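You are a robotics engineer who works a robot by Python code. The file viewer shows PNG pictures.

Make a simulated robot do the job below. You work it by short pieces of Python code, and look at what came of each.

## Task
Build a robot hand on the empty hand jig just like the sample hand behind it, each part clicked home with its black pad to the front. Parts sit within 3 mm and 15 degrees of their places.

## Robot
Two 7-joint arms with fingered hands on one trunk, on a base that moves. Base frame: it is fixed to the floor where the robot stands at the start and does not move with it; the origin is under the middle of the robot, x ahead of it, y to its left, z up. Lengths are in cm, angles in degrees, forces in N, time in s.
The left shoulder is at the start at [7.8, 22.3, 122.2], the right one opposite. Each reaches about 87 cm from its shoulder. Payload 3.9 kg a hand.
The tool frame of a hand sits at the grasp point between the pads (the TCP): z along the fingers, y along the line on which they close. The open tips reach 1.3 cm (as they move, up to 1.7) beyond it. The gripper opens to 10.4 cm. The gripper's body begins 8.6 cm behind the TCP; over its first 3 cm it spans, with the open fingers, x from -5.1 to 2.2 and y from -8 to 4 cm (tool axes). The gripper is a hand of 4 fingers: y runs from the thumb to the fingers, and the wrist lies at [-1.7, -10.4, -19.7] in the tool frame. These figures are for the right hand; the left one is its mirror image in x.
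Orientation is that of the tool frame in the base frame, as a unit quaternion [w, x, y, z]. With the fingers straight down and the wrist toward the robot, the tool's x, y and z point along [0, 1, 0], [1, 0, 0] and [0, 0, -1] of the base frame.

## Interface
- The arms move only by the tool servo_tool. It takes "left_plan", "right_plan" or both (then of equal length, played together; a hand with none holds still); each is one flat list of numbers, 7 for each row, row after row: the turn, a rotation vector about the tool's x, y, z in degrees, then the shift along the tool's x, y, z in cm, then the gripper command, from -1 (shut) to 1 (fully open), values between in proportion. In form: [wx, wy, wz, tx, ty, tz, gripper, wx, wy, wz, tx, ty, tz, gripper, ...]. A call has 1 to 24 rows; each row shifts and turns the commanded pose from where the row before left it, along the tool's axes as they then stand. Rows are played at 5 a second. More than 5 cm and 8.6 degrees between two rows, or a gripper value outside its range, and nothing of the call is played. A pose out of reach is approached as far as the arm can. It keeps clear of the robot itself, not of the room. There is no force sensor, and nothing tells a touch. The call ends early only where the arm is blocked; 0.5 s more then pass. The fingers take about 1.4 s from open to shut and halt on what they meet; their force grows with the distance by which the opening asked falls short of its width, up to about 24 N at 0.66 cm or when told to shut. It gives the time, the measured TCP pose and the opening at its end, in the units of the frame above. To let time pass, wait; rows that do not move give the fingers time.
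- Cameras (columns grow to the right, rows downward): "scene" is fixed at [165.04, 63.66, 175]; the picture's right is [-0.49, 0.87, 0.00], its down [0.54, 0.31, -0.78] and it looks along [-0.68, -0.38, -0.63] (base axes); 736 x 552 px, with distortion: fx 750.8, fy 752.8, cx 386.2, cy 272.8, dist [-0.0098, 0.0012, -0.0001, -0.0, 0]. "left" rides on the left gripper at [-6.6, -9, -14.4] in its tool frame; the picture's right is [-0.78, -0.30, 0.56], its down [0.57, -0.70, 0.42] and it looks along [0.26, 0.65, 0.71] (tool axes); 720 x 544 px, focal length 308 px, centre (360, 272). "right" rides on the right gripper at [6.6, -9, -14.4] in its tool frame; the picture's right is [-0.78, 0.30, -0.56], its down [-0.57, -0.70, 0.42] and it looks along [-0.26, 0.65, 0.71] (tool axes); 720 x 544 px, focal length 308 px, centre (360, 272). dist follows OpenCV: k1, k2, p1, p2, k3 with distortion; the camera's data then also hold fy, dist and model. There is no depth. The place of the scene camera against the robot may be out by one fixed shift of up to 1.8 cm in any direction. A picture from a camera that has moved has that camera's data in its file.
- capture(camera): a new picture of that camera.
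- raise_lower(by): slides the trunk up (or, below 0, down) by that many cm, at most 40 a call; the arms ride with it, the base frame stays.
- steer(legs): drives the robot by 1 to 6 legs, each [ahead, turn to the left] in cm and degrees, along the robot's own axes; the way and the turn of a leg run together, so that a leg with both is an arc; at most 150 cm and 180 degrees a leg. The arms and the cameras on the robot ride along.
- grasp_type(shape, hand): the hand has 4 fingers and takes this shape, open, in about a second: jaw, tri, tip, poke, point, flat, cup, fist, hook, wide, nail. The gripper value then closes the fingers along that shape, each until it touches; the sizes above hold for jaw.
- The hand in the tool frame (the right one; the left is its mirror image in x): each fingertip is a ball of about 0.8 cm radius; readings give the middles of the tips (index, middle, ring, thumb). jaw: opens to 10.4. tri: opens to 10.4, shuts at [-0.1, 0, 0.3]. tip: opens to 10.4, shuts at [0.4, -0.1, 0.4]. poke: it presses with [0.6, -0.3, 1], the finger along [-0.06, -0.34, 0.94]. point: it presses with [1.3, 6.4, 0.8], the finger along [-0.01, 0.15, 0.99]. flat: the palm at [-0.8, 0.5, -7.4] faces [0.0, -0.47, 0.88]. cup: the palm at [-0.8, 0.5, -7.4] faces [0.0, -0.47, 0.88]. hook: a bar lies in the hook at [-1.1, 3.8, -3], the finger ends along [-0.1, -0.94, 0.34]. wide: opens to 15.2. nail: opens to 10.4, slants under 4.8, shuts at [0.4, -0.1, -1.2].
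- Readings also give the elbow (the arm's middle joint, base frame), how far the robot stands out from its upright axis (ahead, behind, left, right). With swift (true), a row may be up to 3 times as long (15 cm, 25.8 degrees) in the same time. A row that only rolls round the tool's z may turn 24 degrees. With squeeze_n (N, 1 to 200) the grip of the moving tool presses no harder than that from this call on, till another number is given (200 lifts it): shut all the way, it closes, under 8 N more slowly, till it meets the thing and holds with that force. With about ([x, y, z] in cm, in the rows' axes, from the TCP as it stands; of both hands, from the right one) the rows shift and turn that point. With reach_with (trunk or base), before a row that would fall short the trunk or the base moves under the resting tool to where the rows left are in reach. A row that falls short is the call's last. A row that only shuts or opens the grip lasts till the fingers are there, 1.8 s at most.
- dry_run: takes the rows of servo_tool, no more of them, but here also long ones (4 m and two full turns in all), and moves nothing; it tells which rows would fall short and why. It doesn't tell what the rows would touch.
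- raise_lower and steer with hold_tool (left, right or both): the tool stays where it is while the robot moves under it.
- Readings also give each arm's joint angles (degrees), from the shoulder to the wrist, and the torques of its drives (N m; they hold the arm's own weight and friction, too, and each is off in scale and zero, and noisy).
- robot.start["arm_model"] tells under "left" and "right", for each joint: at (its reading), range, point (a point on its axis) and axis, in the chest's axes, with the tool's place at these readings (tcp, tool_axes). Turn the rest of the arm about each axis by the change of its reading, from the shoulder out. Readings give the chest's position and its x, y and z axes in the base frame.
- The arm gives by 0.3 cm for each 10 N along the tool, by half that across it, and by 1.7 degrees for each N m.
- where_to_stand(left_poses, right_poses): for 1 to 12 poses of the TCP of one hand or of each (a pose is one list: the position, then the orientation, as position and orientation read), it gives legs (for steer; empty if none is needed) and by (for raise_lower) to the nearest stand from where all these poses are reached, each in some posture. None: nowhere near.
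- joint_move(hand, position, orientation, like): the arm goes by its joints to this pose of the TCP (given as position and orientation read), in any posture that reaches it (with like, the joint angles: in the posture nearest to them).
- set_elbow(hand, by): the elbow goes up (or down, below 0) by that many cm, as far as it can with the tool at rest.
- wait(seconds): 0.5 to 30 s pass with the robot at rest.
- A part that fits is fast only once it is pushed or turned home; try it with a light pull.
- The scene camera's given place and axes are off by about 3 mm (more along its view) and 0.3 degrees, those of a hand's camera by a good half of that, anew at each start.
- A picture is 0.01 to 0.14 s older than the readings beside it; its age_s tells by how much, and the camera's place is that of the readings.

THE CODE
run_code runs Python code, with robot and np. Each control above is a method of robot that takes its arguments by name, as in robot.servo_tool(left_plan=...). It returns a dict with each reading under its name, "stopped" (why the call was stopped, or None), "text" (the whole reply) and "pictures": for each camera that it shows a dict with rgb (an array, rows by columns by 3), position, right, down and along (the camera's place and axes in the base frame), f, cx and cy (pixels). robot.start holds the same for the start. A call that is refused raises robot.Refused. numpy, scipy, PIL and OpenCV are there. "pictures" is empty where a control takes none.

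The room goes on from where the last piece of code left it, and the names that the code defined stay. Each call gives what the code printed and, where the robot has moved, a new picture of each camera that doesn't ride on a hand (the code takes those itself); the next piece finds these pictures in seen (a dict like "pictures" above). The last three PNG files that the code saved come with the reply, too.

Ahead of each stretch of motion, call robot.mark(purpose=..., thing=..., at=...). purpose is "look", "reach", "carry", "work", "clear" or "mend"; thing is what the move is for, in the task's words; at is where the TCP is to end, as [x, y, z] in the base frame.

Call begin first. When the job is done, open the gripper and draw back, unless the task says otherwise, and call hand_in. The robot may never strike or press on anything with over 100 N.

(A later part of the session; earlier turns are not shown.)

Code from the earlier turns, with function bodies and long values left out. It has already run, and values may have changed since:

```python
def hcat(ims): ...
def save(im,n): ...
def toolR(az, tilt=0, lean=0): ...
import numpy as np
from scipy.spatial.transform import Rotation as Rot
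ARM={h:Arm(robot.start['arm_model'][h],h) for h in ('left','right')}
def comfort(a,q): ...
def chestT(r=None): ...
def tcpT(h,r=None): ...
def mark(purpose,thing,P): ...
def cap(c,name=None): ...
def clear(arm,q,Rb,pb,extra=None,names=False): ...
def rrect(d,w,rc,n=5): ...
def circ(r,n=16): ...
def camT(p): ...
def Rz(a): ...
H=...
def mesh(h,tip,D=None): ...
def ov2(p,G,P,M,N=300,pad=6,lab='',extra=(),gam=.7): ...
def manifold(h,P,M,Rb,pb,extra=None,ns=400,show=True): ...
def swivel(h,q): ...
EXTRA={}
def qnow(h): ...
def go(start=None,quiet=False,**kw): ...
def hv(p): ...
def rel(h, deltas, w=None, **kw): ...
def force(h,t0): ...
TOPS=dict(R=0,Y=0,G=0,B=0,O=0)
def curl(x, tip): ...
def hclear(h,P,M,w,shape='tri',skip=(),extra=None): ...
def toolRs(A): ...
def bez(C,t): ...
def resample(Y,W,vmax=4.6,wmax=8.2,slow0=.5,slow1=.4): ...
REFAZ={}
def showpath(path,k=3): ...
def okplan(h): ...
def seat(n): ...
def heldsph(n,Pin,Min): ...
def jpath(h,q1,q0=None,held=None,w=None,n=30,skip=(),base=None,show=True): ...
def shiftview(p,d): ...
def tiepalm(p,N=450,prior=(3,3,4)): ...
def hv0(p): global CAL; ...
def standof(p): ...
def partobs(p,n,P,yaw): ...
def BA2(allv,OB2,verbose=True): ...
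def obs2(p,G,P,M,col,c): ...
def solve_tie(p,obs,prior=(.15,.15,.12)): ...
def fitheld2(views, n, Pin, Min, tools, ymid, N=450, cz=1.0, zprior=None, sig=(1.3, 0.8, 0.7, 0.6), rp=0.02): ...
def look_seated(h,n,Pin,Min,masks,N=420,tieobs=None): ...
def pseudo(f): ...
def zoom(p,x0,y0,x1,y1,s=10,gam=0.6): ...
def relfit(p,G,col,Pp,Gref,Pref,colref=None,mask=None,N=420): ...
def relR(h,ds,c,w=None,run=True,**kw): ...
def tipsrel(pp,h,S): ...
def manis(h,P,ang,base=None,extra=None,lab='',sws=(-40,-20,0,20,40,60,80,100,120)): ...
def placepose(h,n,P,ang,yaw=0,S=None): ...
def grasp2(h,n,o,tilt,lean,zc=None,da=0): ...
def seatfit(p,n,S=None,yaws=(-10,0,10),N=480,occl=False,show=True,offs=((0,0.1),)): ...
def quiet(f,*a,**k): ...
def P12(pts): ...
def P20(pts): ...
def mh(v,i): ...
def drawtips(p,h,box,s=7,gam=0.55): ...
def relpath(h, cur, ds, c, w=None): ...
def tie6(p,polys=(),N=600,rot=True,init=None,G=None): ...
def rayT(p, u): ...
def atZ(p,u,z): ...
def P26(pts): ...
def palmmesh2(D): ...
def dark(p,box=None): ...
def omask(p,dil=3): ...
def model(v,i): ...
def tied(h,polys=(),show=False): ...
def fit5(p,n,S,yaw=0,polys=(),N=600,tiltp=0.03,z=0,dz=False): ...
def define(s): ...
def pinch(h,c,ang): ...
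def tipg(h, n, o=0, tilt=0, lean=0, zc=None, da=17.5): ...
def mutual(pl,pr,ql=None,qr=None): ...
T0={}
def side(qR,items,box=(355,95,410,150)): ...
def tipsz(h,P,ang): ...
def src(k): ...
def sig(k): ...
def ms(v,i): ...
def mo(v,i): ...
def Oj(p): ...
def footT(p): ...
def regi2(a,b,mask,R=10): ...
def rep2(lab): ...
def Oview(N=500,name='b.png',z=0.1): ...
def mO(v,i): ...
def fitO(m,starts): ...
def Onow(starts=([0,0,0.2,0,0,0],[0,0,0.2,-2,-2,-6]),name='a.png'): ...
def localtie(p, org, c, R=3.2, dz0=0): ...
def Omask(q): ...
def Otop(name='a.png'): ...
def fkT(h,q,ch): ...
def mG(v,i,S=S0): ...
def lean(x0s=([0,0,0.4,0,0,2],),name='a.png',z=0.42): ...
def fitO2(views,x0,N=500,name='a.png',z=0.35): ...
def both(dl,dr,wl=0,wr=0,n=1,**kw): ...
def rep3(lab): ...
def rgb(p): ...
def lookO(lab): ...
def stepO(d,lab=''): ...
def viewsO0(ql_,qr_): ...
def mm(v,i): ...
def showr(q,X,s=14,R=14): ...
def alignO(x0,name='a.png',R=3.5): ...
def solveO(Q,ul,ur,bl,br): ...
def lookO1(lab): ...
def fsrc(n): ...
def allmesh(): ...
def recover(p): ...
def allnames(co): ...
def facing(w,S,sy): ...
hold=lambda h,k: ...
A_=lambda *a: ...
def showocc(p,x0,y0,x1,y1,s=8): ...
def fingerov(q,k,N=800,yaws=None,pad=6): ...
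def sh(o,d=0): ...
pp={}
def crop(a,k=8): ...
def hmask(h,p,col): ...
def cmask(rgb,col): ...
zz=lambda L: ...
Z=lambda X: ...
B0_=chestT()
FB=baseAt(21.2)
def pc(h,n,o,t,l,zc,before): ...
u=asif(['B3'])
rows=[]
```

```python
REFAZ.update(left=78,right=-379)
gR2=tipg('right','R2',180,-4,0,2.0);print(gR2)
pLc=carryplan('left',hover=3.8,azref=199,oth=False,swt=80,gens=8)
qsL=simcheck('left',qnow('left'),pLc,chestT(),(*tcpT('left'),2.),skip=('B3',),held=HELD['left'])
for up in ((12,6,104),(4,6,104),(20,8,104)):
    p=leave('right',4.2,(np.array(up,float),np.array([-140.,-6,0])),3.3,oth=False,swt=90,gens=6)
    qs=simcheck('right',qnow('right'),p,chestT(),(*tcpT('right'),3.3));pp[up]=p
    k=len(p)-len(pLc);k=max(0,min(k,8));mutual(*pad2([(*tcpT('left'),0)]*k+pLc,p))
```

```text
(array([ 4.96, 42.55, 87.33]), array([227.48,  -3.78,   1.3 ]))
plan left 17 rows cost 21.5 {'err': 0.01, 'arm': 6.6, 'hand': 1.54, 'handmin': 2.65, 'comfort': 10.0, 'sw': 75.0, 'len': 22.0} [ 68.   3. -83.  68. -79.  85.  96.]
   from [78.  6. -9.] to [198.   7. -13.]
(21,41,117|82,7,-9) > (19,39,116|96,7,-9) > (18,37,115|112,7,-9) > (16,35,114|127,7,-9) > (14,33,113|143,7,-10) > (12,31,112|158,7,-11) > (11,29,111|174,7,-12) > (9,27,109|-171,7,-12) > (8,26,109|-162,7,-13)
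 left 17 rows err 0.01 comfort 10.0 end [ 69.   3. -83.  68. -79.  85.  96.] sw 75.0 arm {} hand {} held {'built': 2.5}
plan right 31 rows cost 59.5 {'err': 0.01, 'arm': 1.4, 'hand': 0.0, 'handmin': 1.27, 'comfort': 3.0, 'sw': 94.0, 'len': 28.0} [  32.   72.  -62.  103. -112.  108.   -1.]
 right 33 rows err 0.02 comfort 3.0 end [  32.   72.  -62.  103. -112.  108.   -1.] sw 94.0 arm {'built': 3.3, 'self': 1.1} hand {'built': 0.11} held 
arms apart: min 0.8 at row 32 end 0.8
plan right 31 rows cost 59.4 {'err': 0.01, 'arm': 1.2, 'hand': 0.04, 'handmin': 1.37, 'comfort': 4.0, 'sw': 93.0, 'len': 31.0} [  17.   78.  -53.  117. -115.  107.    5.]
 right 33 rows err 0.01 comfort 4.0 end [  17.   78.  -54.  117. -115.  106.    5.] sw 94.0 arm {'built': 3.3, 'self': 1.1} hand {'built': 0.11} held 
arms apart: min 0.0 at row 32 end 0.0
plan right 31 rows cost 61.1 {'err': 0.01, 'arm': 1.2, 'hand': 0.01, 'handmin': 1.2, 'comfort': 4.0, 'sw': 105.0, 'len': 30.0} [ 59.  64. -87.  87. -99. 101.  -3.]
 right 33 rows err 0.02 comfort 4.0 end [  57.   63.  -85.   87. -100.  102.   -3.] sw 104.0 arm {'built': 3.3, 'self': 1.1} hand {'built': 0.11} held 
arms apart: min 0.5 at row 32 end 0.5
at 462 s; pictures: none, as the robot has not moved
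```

```python
for up,az in (((14,5,104),-215),((20,5,104),-215),((8,2,104),-205)):
    p=leave('right',2.6,(np.array(up,float),np.array([az,-6.,0])),3.3,oth=False,swt=90,gens=8,N=160)
    qs=simcheck('right',qnow('right'),p,chestT(),(*tcpT('right'),3.3));pp[up]=p;print(rowclr('right',p)[:9]);showpath(p,3)
    k=len(p)-len(pLc);k=max(0,min(k,8));mutual(*pad2([(*tcpT('left'),0)]*k+pLc,p))
```

```text
plan right 22 rows cost 35.9 {'err': 0.01, 'arm': 2.3, 'hand': -0.01, 'handmin': 0.88, 'comfort': 5.0, 'sw': 86.0, 'len': 29.0} [ 12.  68. -34.  81. -82. 100.  38.]
 right 24 rows err 0.01 comfort 5.0 end [ 13.  69. -35.  81. -81. 100.  38.] sw 87.0 arm {'built': 2.9, 'self': 2.3} hand {'built': 0.11} held 
[0.1, 0.3, 1.0, 1.1, 1.9, 3.5, 5.2, 6.8, 8.0]
(8,29,107|-16,-8,-14) > (9,21,106|7,-10,-17) > (10,15,106|31,-10,-17) > (11,11,105|55,-10,-15) > (13,9,106|80,-10,-12) > (13,7,106|104,-9,-8) > (14,6,106|128,-7,-3) > (14,5,104|145,-6,0)
arms apart: min 9.0 at row 1 end 10.4
plan right 22 rows cost 37.8 {'err': 0.01, 'arm': 2.3, 'hand': 0.04, 'handmin': 0.83, 'comfort': 4.0, 'sw': 81.0, 'len': 32.0} [ 24.  61. -38.  67. -84. 105.  36.]
 right 24 rows err 0.01 comfort 5.0 end [ 24.  61. -39.  67. -84. 104.  36.] sw 81.0 arm {'built': 2.9, 'self': 2.3} hand {'built': 0.11} held 
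[0.1, 0.3, 1.0, 1.2, 2.1, 4.1, 5.8, 7.4, 8.9]
(8,29,107|-16,-9,-14) > (10,21,107|6,-13,-16) > (12,15,107|30,-14,-15) > (14,11,107|55,-13,-12) > (16,9,107|79,-11,-9) > (18,7,106|104,-9,-6) > (19,6,106|128,-7,-2) > (20,5,104|145,-6,0)
arms apart: min 9.0 at row 1 end 12.7
plan right 23 rows cost 37.4 {'err': 0.03, 'arm': 2.3, 'hand': 0.0, 'handmin': 0.86, 'comfort': 5.0, 'sw': 92.0, 'len': 31.0} [  0.  74. -28.  90. -86. 101.  29.]
 right 25 rows err 0.02 comfort 5.0 end [  0.  75. -28.  90. -85. 101.  29.] sw 92.0 arm {'built': 2.9, 'self': 2.3} hand {'built': 0.11} held 
[0.1, 0.3, 1.0, 1.2, 2.0, 3.2, 4.8, 6.2, 7.4]
(8,31,105|-20,-8,-14) > (8,26,106|-9,-9,-14) > (9,18,105|15,-11,-13) > (9,14,105|40,-11,-12) > (9,10,105|64,-11,-10) > (9,8,105|89,-10,-7) > (9,6,105|113,-8,-5) > (8,3,105|138,-7,-2) > (8,2,104|155,-6,0)
arms apart: min 9.0 at row 1 end 11.1
at 462 s; pictures: none, as the robot has not moved
```

```python
pR=leave('right',2.8,(np.array([14,5,104.]),np.array([-215,-8.,0])),3.3,oth=False,swt=108,gens=8,N=160)
qs=simcheck('right',qnow('right'),pR,chestT(),(*tcpT('right'),3.3));rc=rowclr('right',pR);print(rc[:9])
k=max(0,len(pR)-len(pLc));pL,pR=pad2([(*tcpT('left'),0)]*k+pLc,pR);d=mutual(pL,pR)
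if d.min()>6 and min(rc[2:])>0.9 and dry2(left=pL,right=pR):
    mark('carry',label('B3'),pL[-1][0]);go(left=pL,right=pR);REFAZ.update(left=199,right=-215)
    q=hv(cap('left'));save(zoom(q,335,300,405,370,s=14,gam=0.6),'c.png');cur=locate('left',use=())
```

```text
plan right 22 rows cost 41.4 {'err': 0.01, 'arm': 2.3, 'hand': -0.05, 'handmin': 0.98, 'comfort': 4.0, 'sw': 94.0, 'len': 29.0} [ 19.  73. -47.  80. -73.  96.  36.]
 right 24 rows err 0.01 comfort 4.0 end [ 20.  73. -47.  80. -73.  96.  36.] sw 94.0 arm {'built': 2.9, 'self': 2.3} hand {'built': 0.11} held 
[0.1, 0.4, 1.1, 1.1, 2.1, 4.0, 5.6, 6.9, 8.0]
arms apart: min 8.9 at row 1 end 10.6
dry: every row is in reach |  | 
left P[  8.5   26.28 108.37] ang[-162.5    6.9  -12.9] w2.11 sw85 q[ 74.   4. -91.  68. -70.  79.  94.] zc145.8 {} err[ 0.04 -0.11 -0.27] [ 0.1 -0.1 -0.2]
right P[ 14.02   5.08 103.95] ang[144.8  -8.2  -0.2] w3.0 sw94 q[ 20.  72. -47.  79. -73.  96.  36.] zc145.8 {} err[ 0.02  0.08 -0.05] [ 0.3  0.1 -0.2]
tie [0.01 0.02 0.01] [ 0.1 -0.1  0. ] sd [0.06 0.03 0.11] {'jbl': [0.1, -0.1], 'jbr': [-0.0, 0.1], 'O3': [-0.0, 0.1], 'R1': [-0.0, -0.3], 'Y2': [0.1, 0.6], 'G2': [-0.0, -0.3]} tool [  8.53  26.27 108.32]
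 foot [ 0.08 -0.1   3.48] rot [ 0.2 -0.1 -0.2]
at 467 s; pictures: scene, c.png, a.png
```

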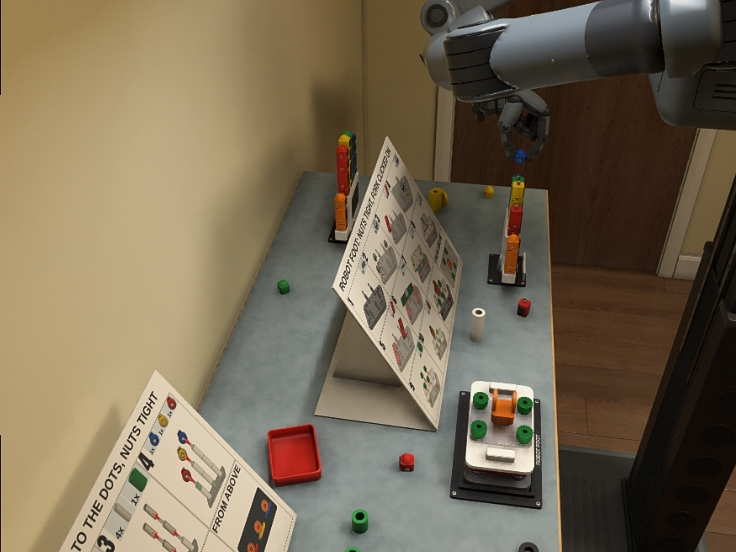

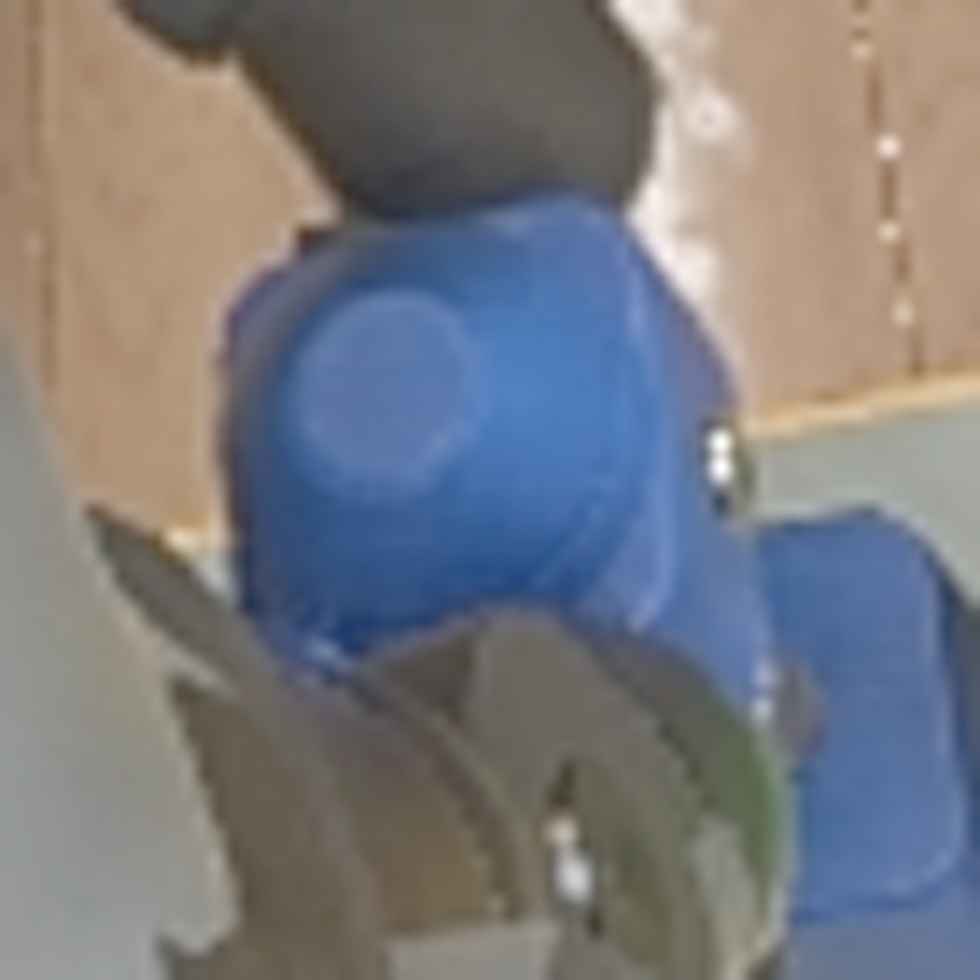

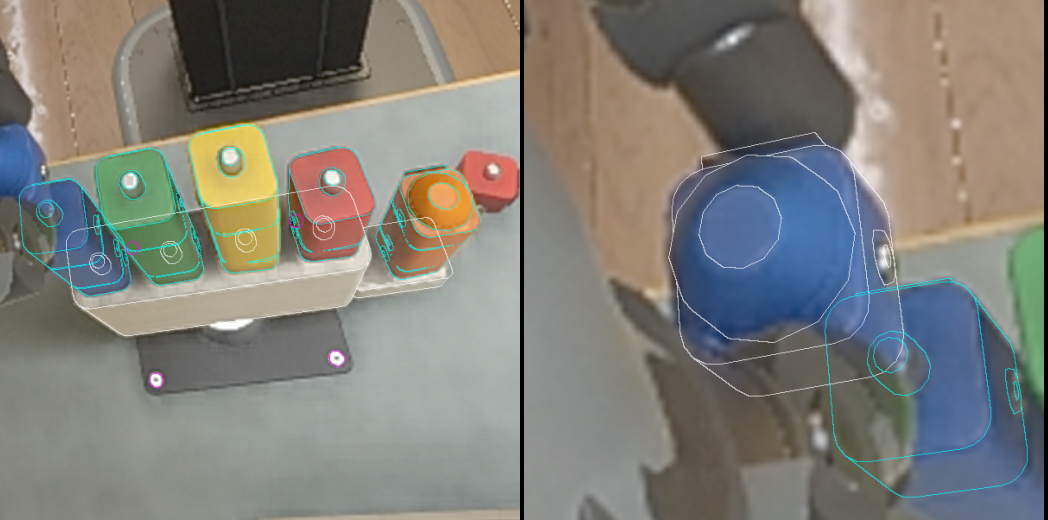

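```python
k=scenecheck('left',cur,refs=('R','Y'),apply=False)
print(fsrc('track'))
```

```text
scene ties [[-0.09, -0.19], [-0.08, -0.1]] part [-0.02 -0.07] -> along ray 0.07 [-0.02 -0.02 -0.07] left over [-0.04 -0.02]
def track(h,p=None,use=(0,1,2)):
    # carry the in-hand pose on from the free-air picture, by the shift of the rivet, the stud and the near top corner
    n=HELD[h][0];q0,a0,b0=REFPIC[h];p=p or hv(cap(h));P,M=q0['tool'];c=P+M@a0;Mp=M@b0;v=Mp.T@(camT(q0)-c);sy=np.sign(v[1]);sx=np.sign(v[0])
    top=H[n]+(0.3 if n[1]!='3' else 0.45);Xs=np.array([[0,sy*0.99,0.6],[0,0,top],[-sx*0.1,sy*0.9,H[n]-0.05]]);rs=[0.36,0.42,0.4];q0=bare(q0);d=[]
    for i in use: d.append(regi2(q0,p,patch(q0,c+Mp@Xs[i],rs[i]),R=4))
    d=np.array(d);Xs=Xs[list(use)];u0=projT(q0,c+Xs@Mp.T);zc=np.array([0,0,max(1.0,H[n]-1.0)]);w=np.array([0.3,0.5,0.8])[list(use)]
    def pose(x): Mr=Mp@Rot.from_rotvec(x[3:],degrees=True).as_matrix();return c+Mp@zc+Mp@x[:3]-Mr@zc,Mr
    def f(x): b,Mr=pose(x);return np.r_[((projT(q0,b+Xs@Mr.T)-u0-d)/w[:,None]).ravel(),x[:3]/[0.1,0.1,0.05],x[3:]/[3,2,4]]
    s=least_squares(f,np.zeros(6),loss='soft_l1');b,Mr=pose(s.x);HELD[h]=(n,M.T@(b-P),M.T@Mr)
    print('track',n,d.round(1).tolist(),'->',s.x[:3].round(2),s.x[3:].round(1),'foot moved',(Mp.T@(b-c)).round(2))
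at 467 s; pictures: b.png
```

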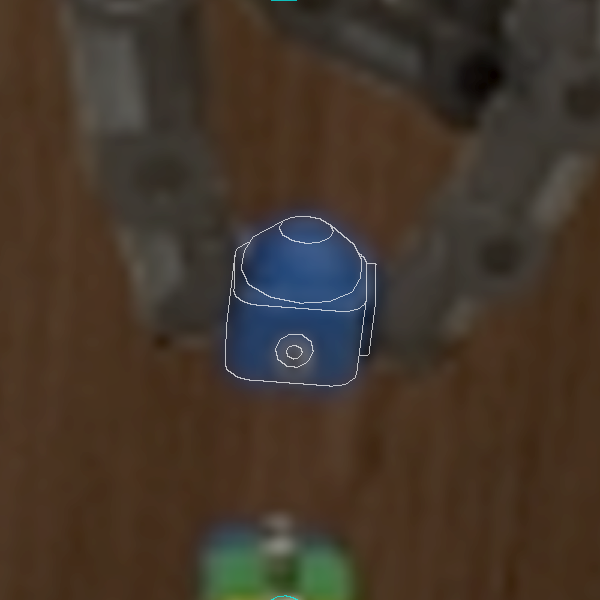

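```python
n,Pin,Min=HELD['left'];REFPIC['left']=(hv(cap('left')),Pin,Min)
pL=overpath('left',cur,z=0.92)
simcheck('left',qnow('left'),pL,chestT(),(*cur,2.1),skip=('B3',),held=HELD['left'])
go(start={'left':cur},left=pL,quiet=True)
cur=locate('left',use=(1,))
q=hv(cap('left'));x0,y0=335,300;save(zoom(q,335,300,405,370,s=14,gam=0.6),'c.png')
```

```text
left 4 rows err 0.0 comfort 25.0 end [ 72.   2. -93.  65. -71.  78.  92.] sw 84.0 arm {'built': 4.3} hand {'built': 0.74} held {'built': 0.7}
track B3 [[0.2, 0.2]] -> [-0.01 -0.01 -0.  ] [ 0.1 -0.1 -0. ] foot moved [-0.01 -0.01 -0.  ]
tie [ 0.   -0.08 -0.03] [ 0.2 -0.1 -0. ] sd [0.06 0.02 0.1 ] {'jbl': [0.2, -0.1], 'jbr': [-0.0, 0.1], 'O3': [-0.1, 0.2], 'R1': [-0.1, -0.3], 'Y2': [0.1, 0.8], 'G2': [-0.1, -0.5]} tool [  8.48  26.37 105.82]
 foot [ 0.04 -0.01  0.98] rot [-0.1 -0.1  0.4]
at 468 s; pictures: scene, a.png, c.png
```

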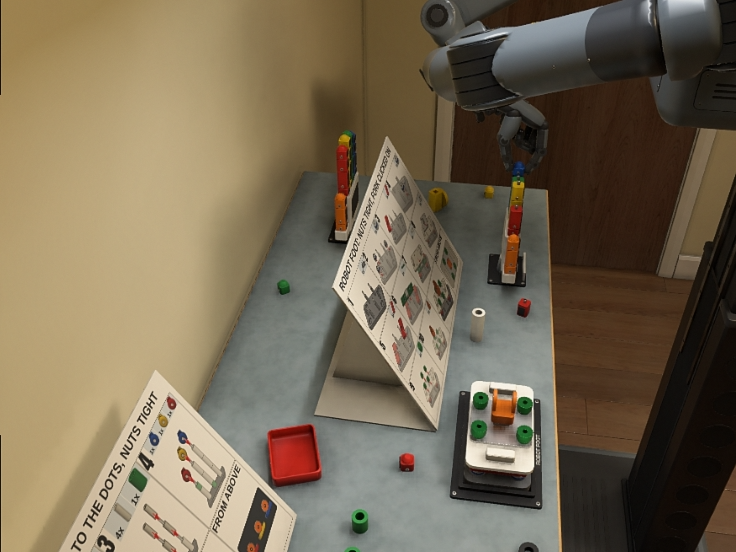

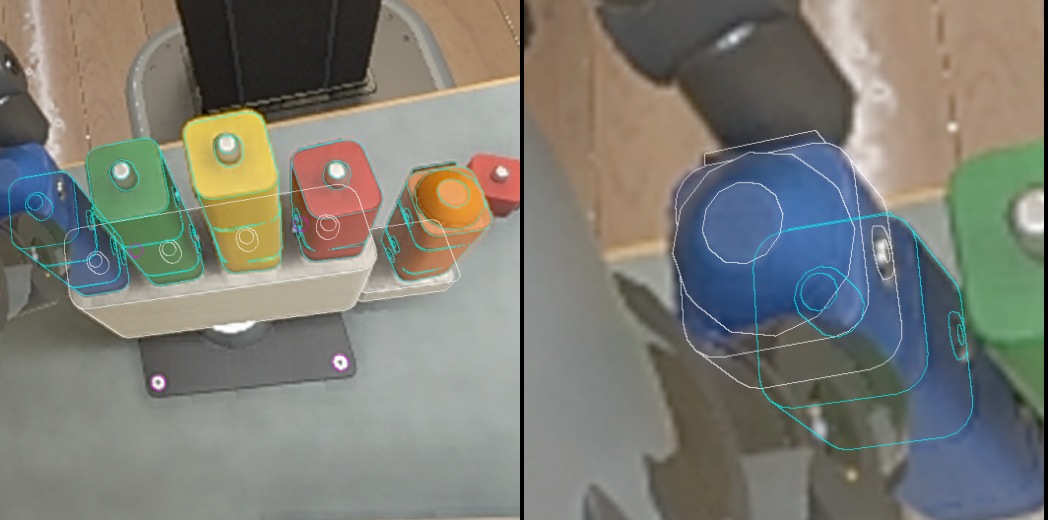

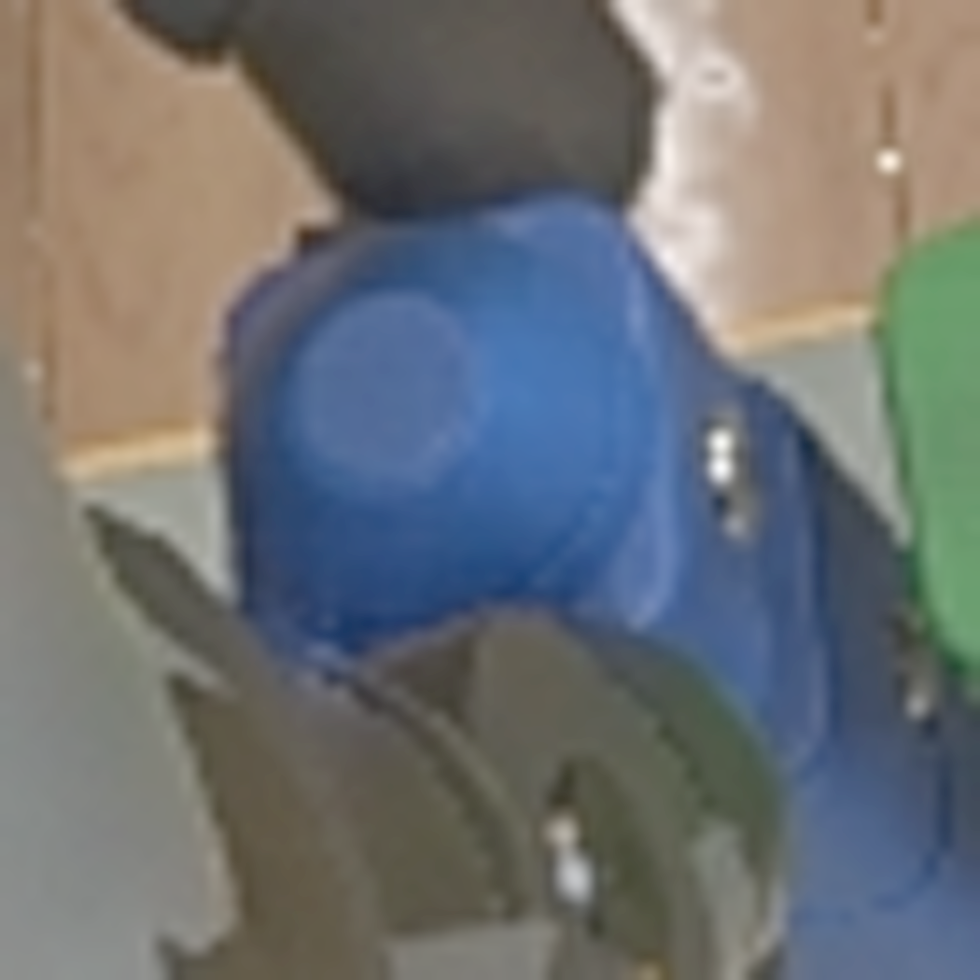

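```python
sv=zz([(830,462),(890,535)]);rv=zz([(915,668)])
f,r,(c_,R_)=relfit('left',q,'B2',lambda A,B:[(rrect(2.19),zz([(800,450),(812,600),(824,700),(812,755)])),(rrect(2.19,0.94,0.9),zz([(765,385)])),(silline(q,A,B,2.22,sv),sv),(rrect(0.0,0.94,0.9),zz([(948,780),(940,870),(890,905)])),(nearpt(q,A,B,[[0,0.97,0.6],[0,-0.97,0.6]],rv[0]),rv)],0.95)
n,Pin,Min=HELD['left'];P,M=q['tool']
save(ov2(bare(q),mesh(1.35,True),P+M@Pin,M@Min,N=700,pad=22,gam=0.6,extra=[(mesh(2.22),c_,R_,(0,255,255))]),'a.png')
```

```text
curvefit d [-0.05 -0.09  0.02] [-0.4  0.5  0.7] sd [0.06 0.04 0.21 0.5  0.61 1.15] rms px 0.31
foot against the top [-0.03 -0.02  0.99] | at z [(0.85, [-0.07, -0.06]), (0.95, [-0.04, -0.03]), (1.05, [-0.01, -0.0])]
at 468 s; pictures: a.png
```

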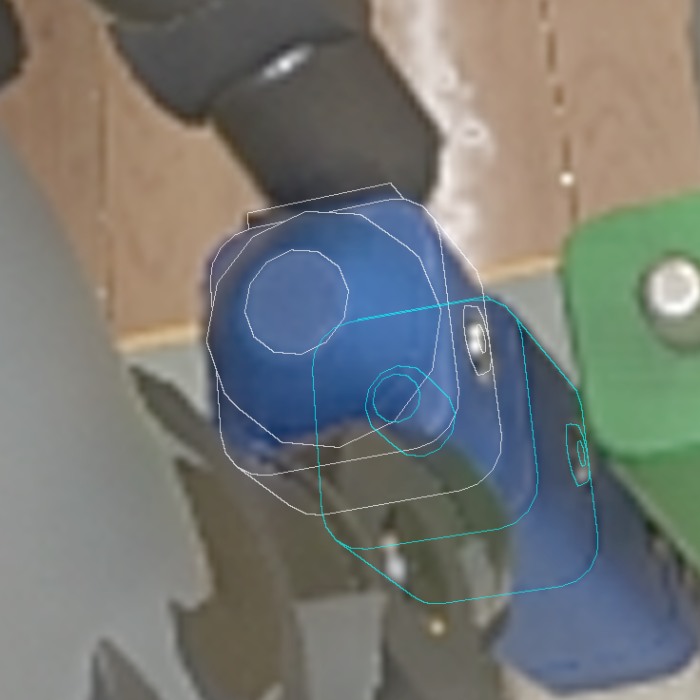

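```python
F=enter('left',(-0.02,-0.02,0.95),zend=0.38);print(F)
save(hcat(TILES),'b.png')
cur=locate('left',use=(1,))
```

```text
enter F [ 0.9  0.5 -3.3] tcp [-0.23  0.05 -0.42] w 2.13 [-0.08, -1.62, 0.23]
[ 0.86  0.51 -3.3 ]
track B3 [[0.9, -0.6]] -> [ 0.02 -0.04 -0.  ] [0.5 0.1 0. ] foot moved [ 0.02 -0.03 -0.  ]
tie [ 0.08  0.03 -0.04] [ 0.1 -0.1  0. ] sd [0.05 0.02 0.1 ] {'jbl': [0.1, -0.1], 'jbr': [0.0, 0.1], 'O3': [-0.1, 0.1], 'R1': [-0.1, -0.3], 'Y2': [0.1, 1.1], 'G2': [-0.1, -0.5]} tool [  8.44  26.48 105.37]
 foot [-0.03  0.13  0.53] rot [-0.7 -0.2  0.3]
at 470 s; pictures: scene, b.png, a.png
```

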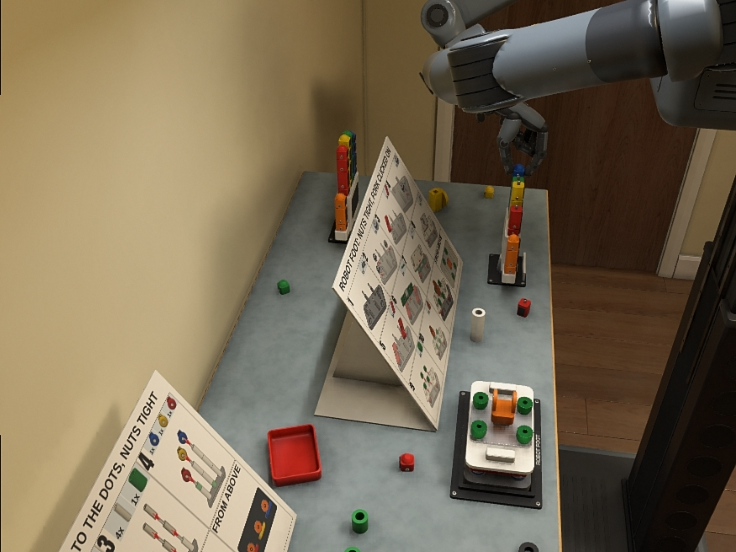

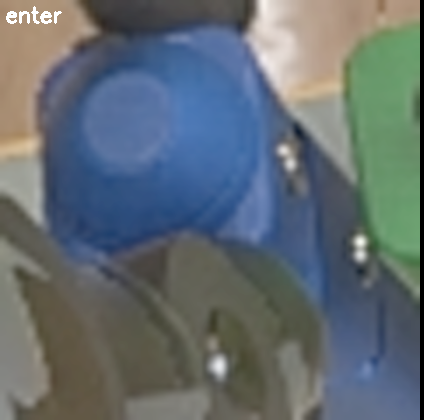

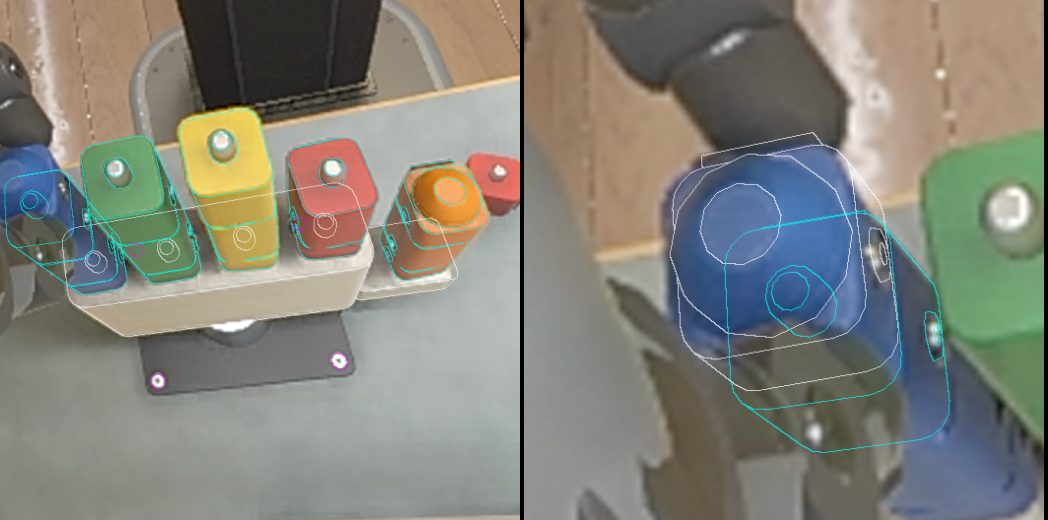

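```python
q1=hv(cap('left'));save(hcat([zoom(q,340,308,408,372,s=11,gam=0.6),zoom(q1,340,308,408,372,s=11,gam=0.6)]),'a.png')
save(zoom(q1,335,300,405,370,s=14,gam=0.6),'c.png');print(force('left',T0['left']))
```

```text
[ 0.86  0.51 -3.3 ]
at 470 s; pictures: a.png, c.png
```

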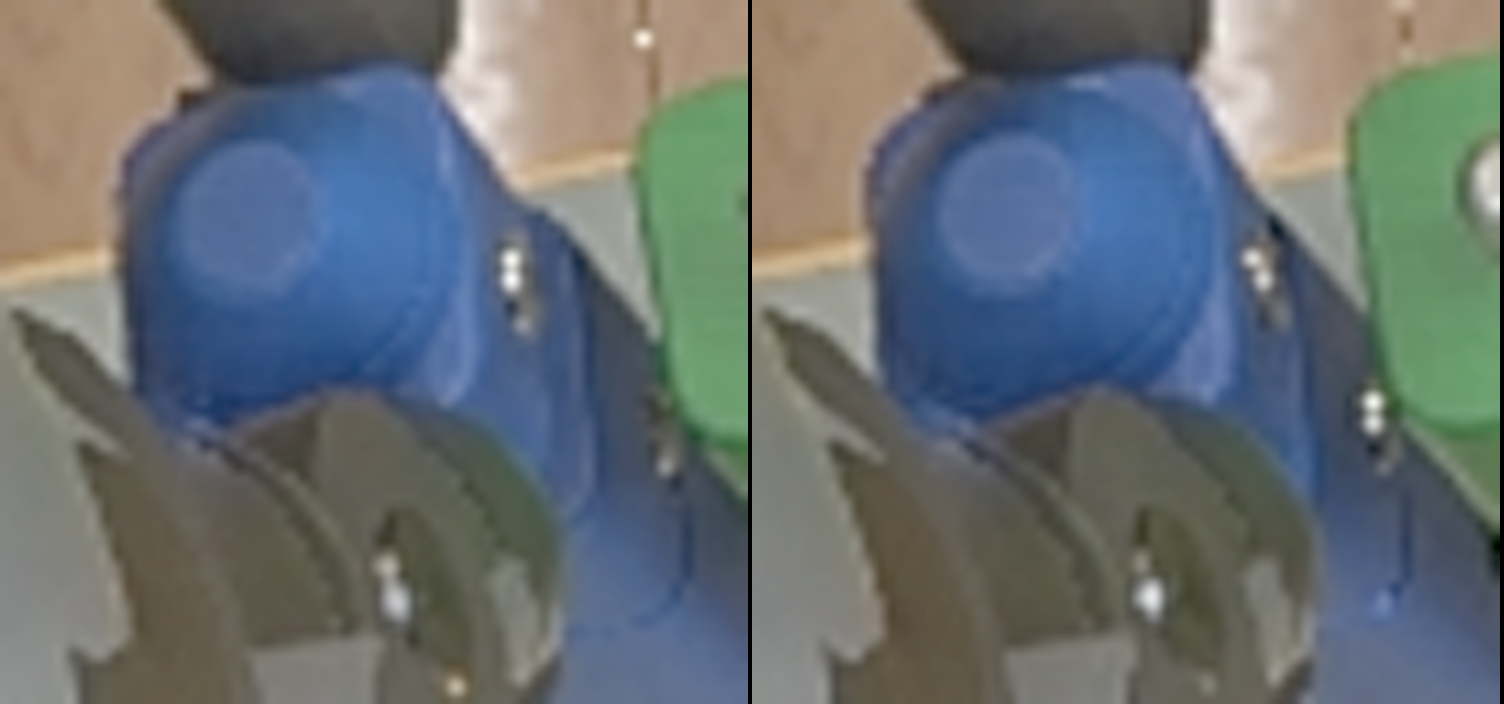

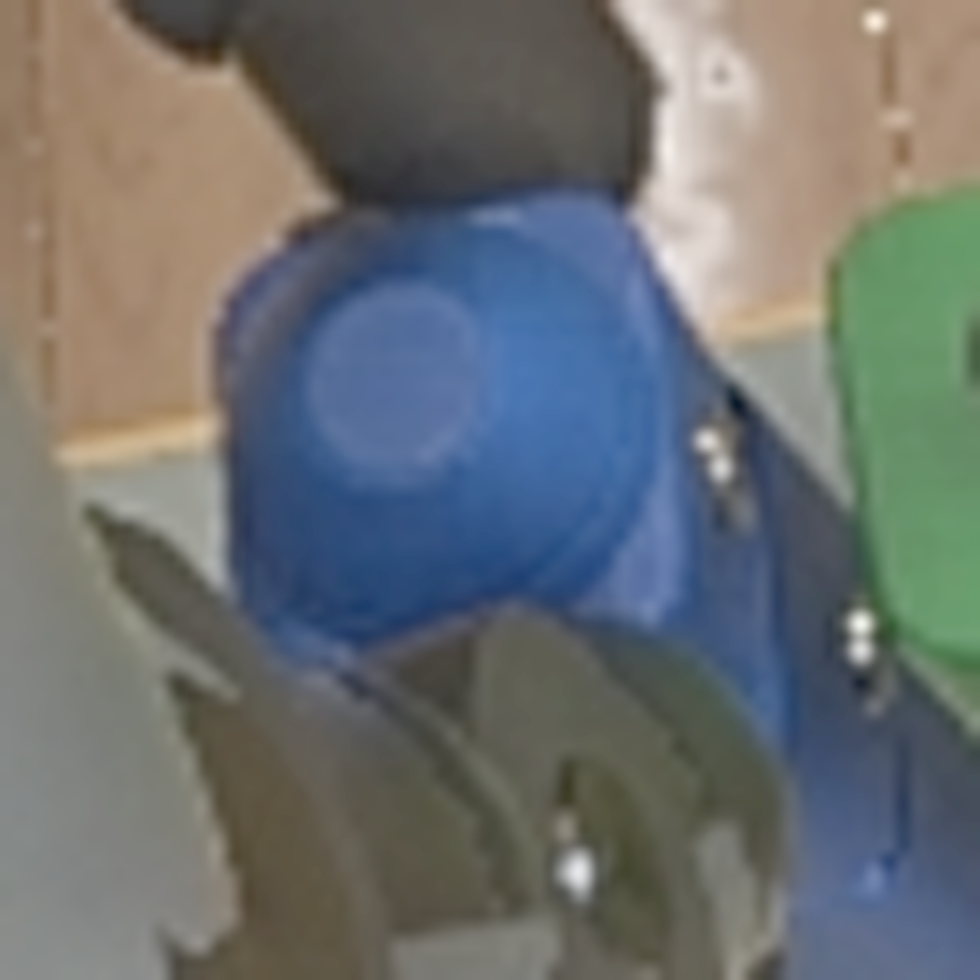

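```python
mark('mend',label('B3'),tcpT('left')[0]+[0.02,-0.12,-0.15])
rel('left',[(0.01,-0.07,0.10),(0.02,-0.12,0.08),(0.02,-0.12,0.0)]);seam('left','B3','shift')
save(hcat(TILES),'b.png')
cur=locate('left',use=(1,))
```

```text
shift F [ 0.5 -0.4 -3.4] tcp [-0.06  0.03 -0.49] w 2.13 [-0.08, -1.62, 0.23]
track B3 [[0.2, -0.4]] -> [ 0.01 -0.01  0.  ] [0.2 0.1 0. ] foot moved [ 0.01 -0.01  0.  ]
tie [-0.04 -0.1   0.02] [ 0.  -0.1 -0.1] sd [0.06 0.02 0.1 ] {'jbl': [0.1, 0.1], 'jbr': [-0.0, -0.0], 'O3': [-0.1, 0.1], 'R1': [-0.1, -0.3], 'Y2': [0.2, 1.2], 'G2': [-0.1, -0.5]} tool [  8.47  26.38 105.38]
 foot [0.   0.   0.54] rot [-0.4 -0.3  0.4]
at 470 s; pictures: scene, b.png, a.png
```

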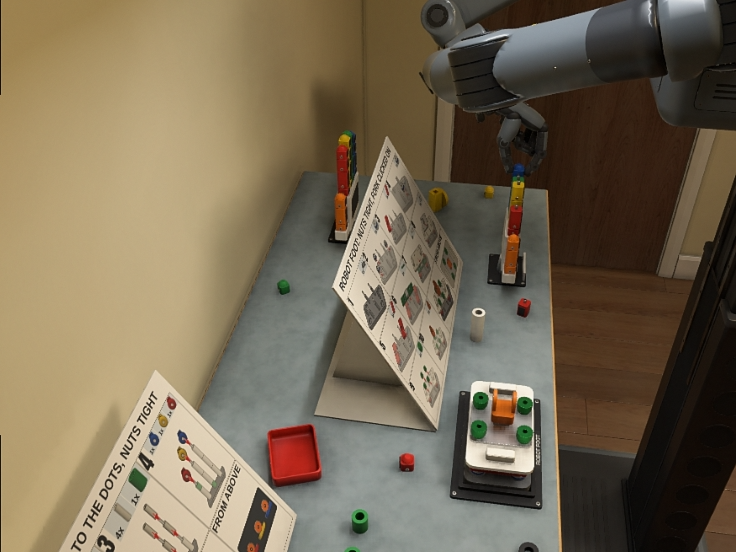

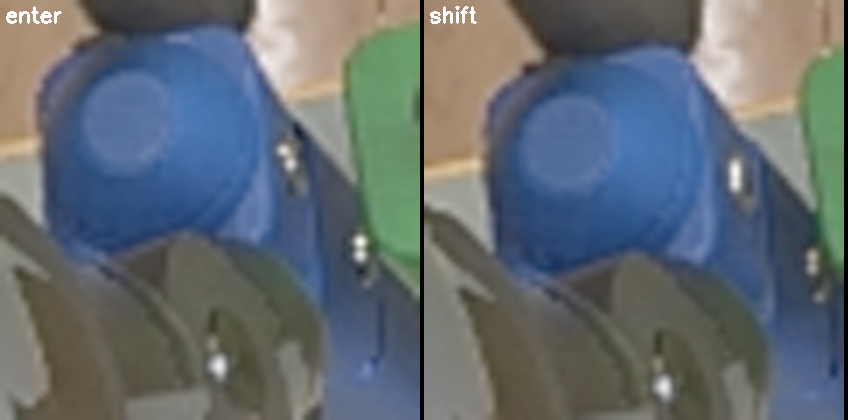

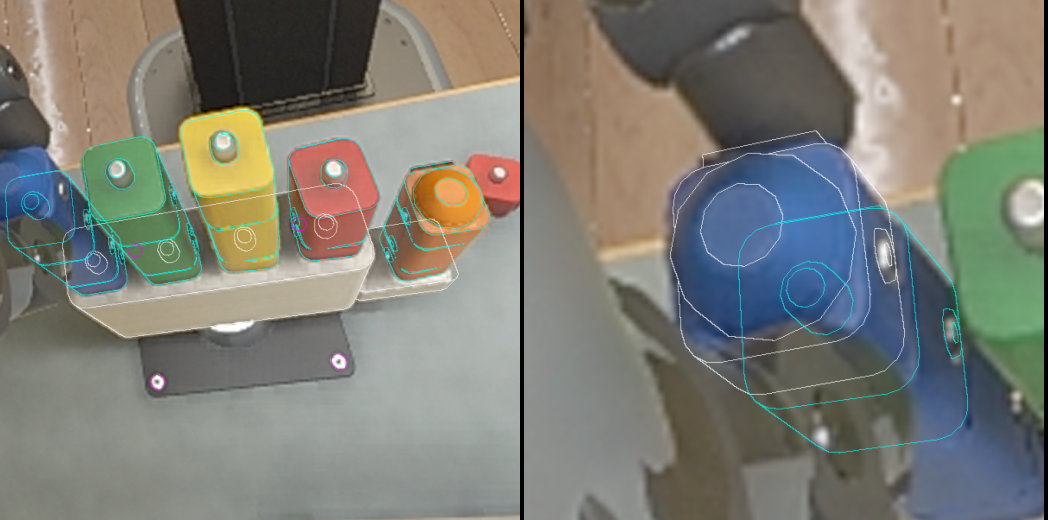

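```python
qs_=[hv(cap('left')) for _ in range(6)];q=dict(qs_[0],rgb=np.mean([p['rgb'].astype(float) for p in qs_],0).round().astype(np.uint8))
x0,y0=345,308;zz=lambda L:[(x0+x/16-0.5,y0+y/16-0.5) for x,y in L]
Zm=zoom(q,x0,y0,x0+64,y0+62,s=16,gam=0.6);save(Zm,'c.png')
k=scenecheck('left',cur,refs=('R','Y'),apply=False)
```

```text
scene ties [[-0.09, -0.19], [-0.08, -0.1]] part [-0.04 -0.05] -> along ray 0.04 [-0.01 -0.01 -0.04] left over [-0.05 -0.02]
at 470 s; pictures: c.png, b.png
```

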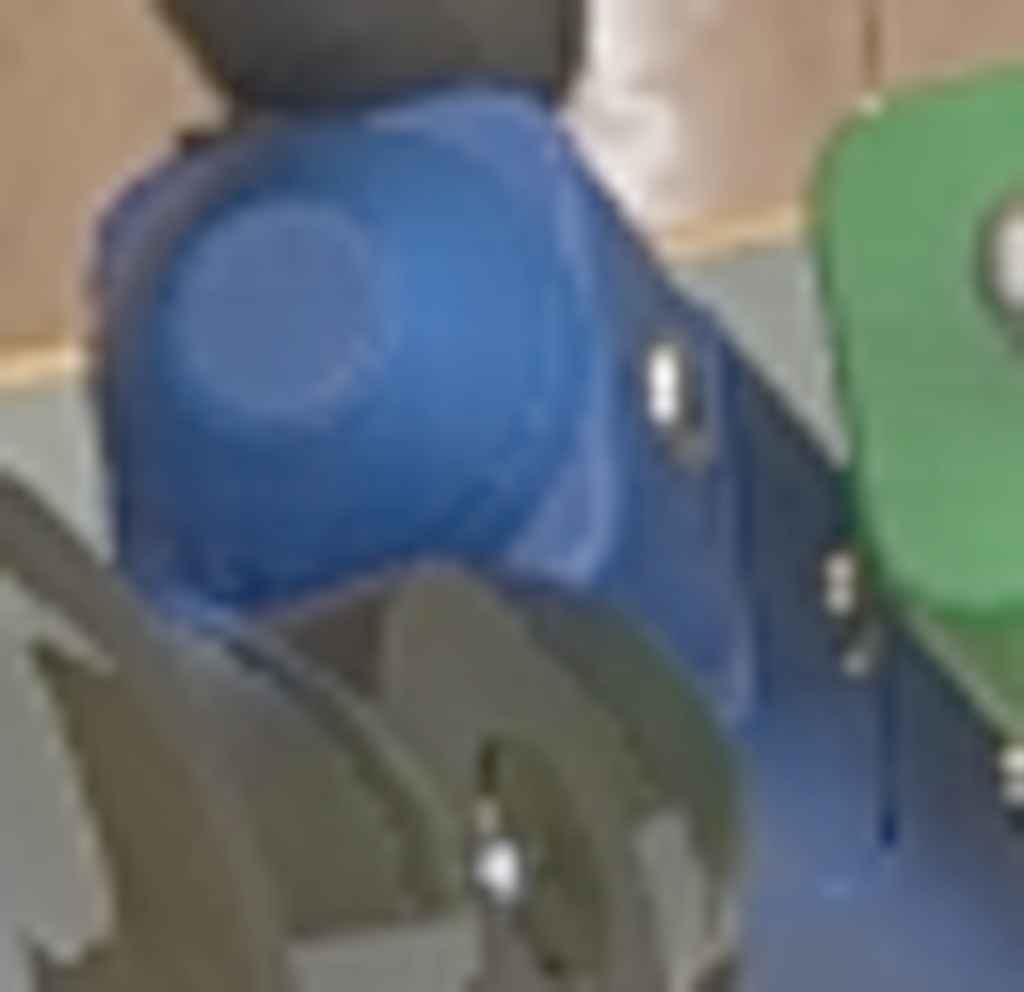

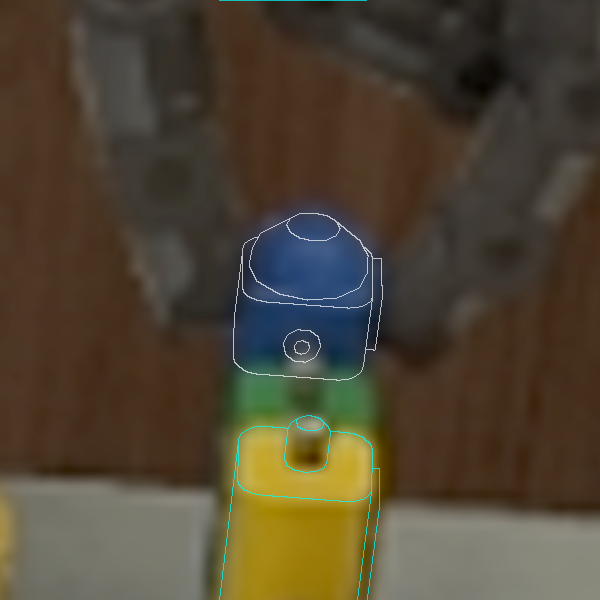

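```python
n,Pin,Min=HELD['left'];P,M=q['tool'];h_=1.35
sv=zz([(590,160),(630,220),(675,275)]);rv=zz([(680,398)])
it=[(circ(0.39,h_+0.73),zz([(290,197),(385,300),(345,390),(275,418),(200,385),(175,310),(210,230),(355,220)])),
(circ(0.87,h_),zz([(583,350),(560,230),(520,525),(570,440)])),
(rrect(h_-0.03),zz([(605,480),(600,380),(582,240),(550,145),(598,560)])),(rrect(h_-0.03,0.94,0.9),zz([(480,88),(420,98),(90,250),(115,195),(160,162),(112,520),(125,575)])),
(silline(q,Pin,Min,h_,sv),sv),(nearpt(q,Pin,Min,[[0,0.97,0.58],[0,-0.97,0.58]],rv[0]),rv)]
a,b=curvefit('left',q,it,Pin,Min,pri=(0.1,0.1,0.04,6,6,6));inhand('left','B3',a,b,Pin,Min);print('rot',Rot.from_matrix(M@b@Rz(180).T).as_rotvec(degrees=True).round(1))
HELD['left']=('B3',a,b)
sv=zz([(760,378),(800,420),(845,470)]);rv=zz([(852,615)])
f,r,(c_,R_)=relfit('left',q,'B2',lambda A,B:[(rrect(2.19),zz([(722,400),(738,560),(745,660),(738,710)])),(silline(q,A,B,2.22,sv),sv),(rrect(0.0,0.94,0.9),zz([(888,700),(890,820),(835,888)])),(nearpt(q,A,B,[[0,0.97,0.6],[0,-0.97,0.6]],rv[0]),rv)],0.55)
save(ov2(bare(q),mesh(1.35,True),P+M@a,M@b,N=900,pad=20,gam=0.6,extra=[(mesh(2.22),c_,R_,(0,255,255))]),'a.png')
print(hclear('left',*cur,2.1,'tip',skip=('B3',))['built'])
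```

```text
curvefit d [-0.03  0.02  0.03] [ 0.3  1.9 -0.6] sd [0.02 0.01 0.04 0.8  0.8  1.08] rms px 0.55
 in hand: shift [ 0.04 -0.06 -0.03] turn [ 0.3  1.9 -0.6] tips in part [[1.56, -0.07, 0.88], [-1.64, -0.27, 1.1]]
rot [-0.7 -2.  -0.1]
curvefit d [-0.1  -0.07 -0.12] [-0.5  0.2 -0.2] sd [0.07 0.05 0.21 0.5  0.64 1.08] rms px 0.25
foot against the top [0.   0.01 0.67] | at z [(0.45, [-0.07, -0.05]), (0.55, [-0.04, -0.02]), (0.65, [-0.0, 0.01])]
0.529779538739179
at 470 s; pictures: a.png
```

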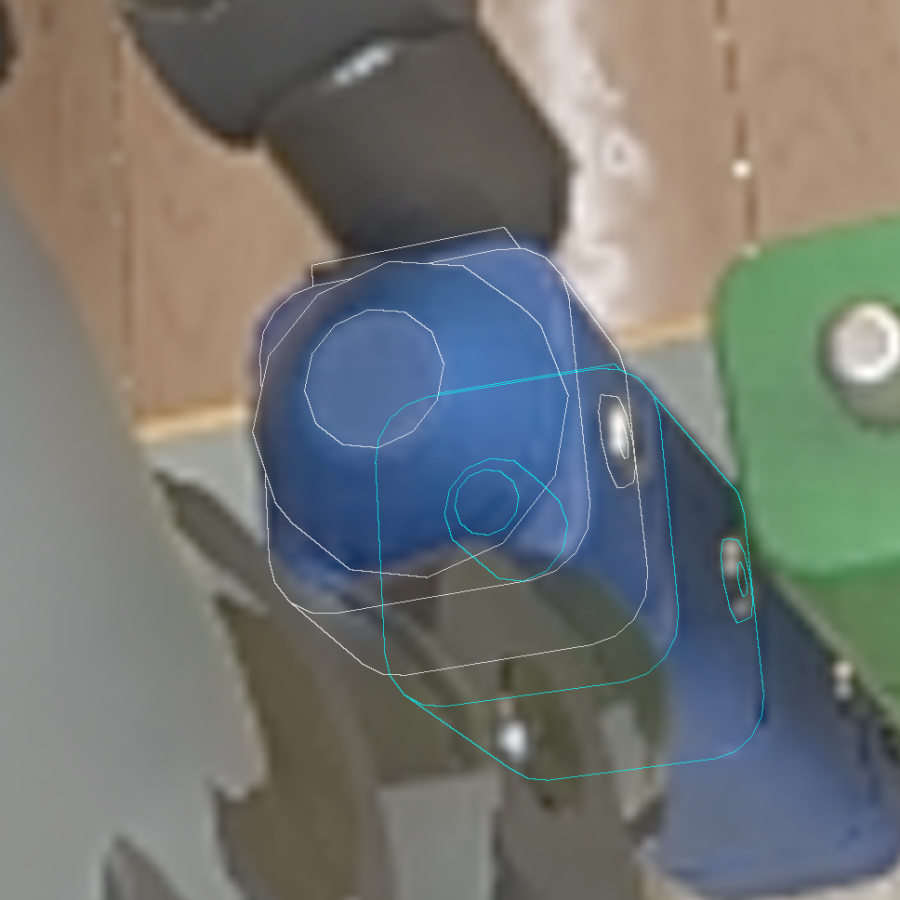

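```python
mark('mend',label('B3'),tcpT('left')[0]+[0.1,0,-0.15])
rel('left',[(0.06,0.0,0.10),(0.10,0.01,0.08),(0.10,0.01,-0.03)]);seam('left','B3','shift')
save(hcat(TILES),'b.png')
cur=locate('left',use=())
```

```text
shift F [ 1.9 -0.5 -3.8] tcp [-0.01  0.04 -0.49] w 2.13 [-0.09, -1.62, 0.12]
tie [-0.   -0.06 -0.  ] [-0. -0.  0.] sd [0.06 0.02 0.1 ] {'jbl': [0.2, -0.1], 'jbr': [-0.1, 0.1], 'O3': [-0.1, 0.1], 'R1': [-0.1, -0.3], 'Y2': [0.2, 1.0], 'G2': [-0.1, -0.5]} tool [  8.53  26.39 105.4 ]
 foot [ 0.13 -0.01  0.59] rot [-0.7 -2.1 -0.2]
at 471 s; pictures: scene, b.png, a.png
```

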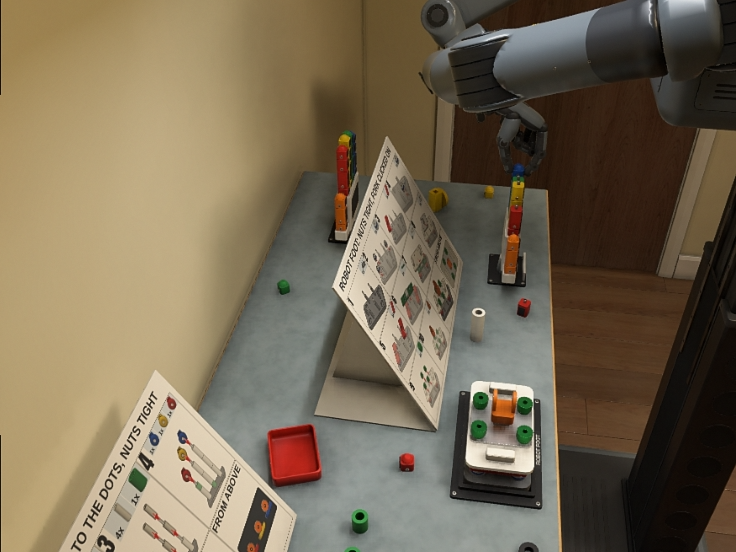

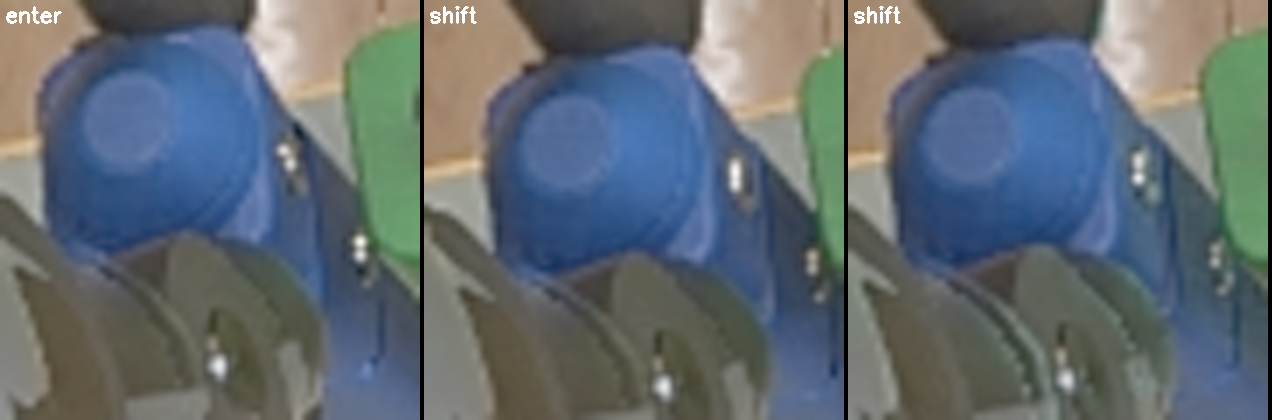

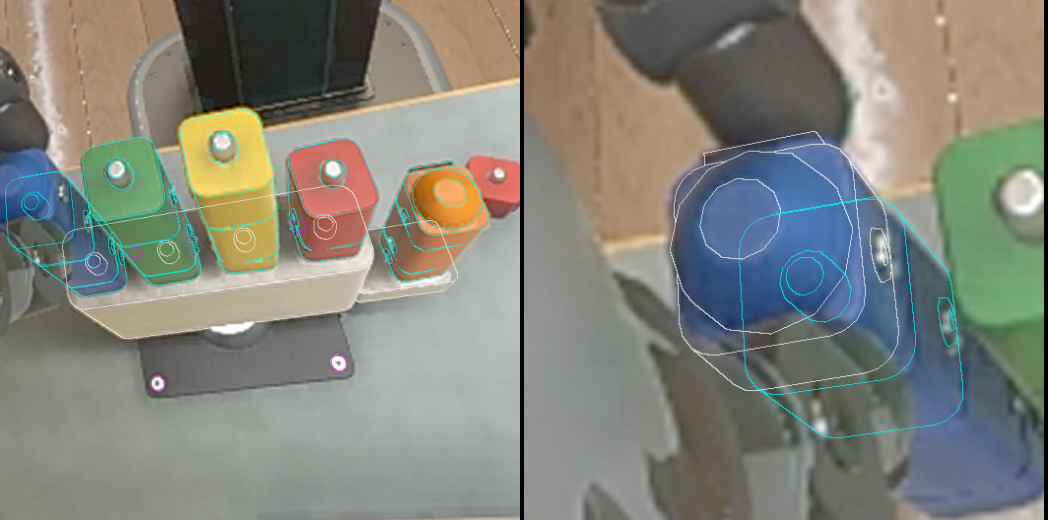

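```python
define('''
def avg(h,n=5):
    ps=[hv(cap(h)) for _ in range(n)];return dict(ps[0],rgb=np.mean([p['rgb'].astype(float) for p in ps],0).round().astype(np.uint8))
''')
qr=avg('right');u=pixT(qr,seat('B3'))[0];print(u,camT(qr).round(1));x,y=int(u[0]),int(u[1])
save(hcat([qr['rgb'],zoom(qr,x-28,y-30,x+28,y+26,s=14,gam=0.7)]),'a.png')
```

```text
[487.8  282.86] [ 19.2  -7.  117.1]
at 471 s; pictures: a.png
```

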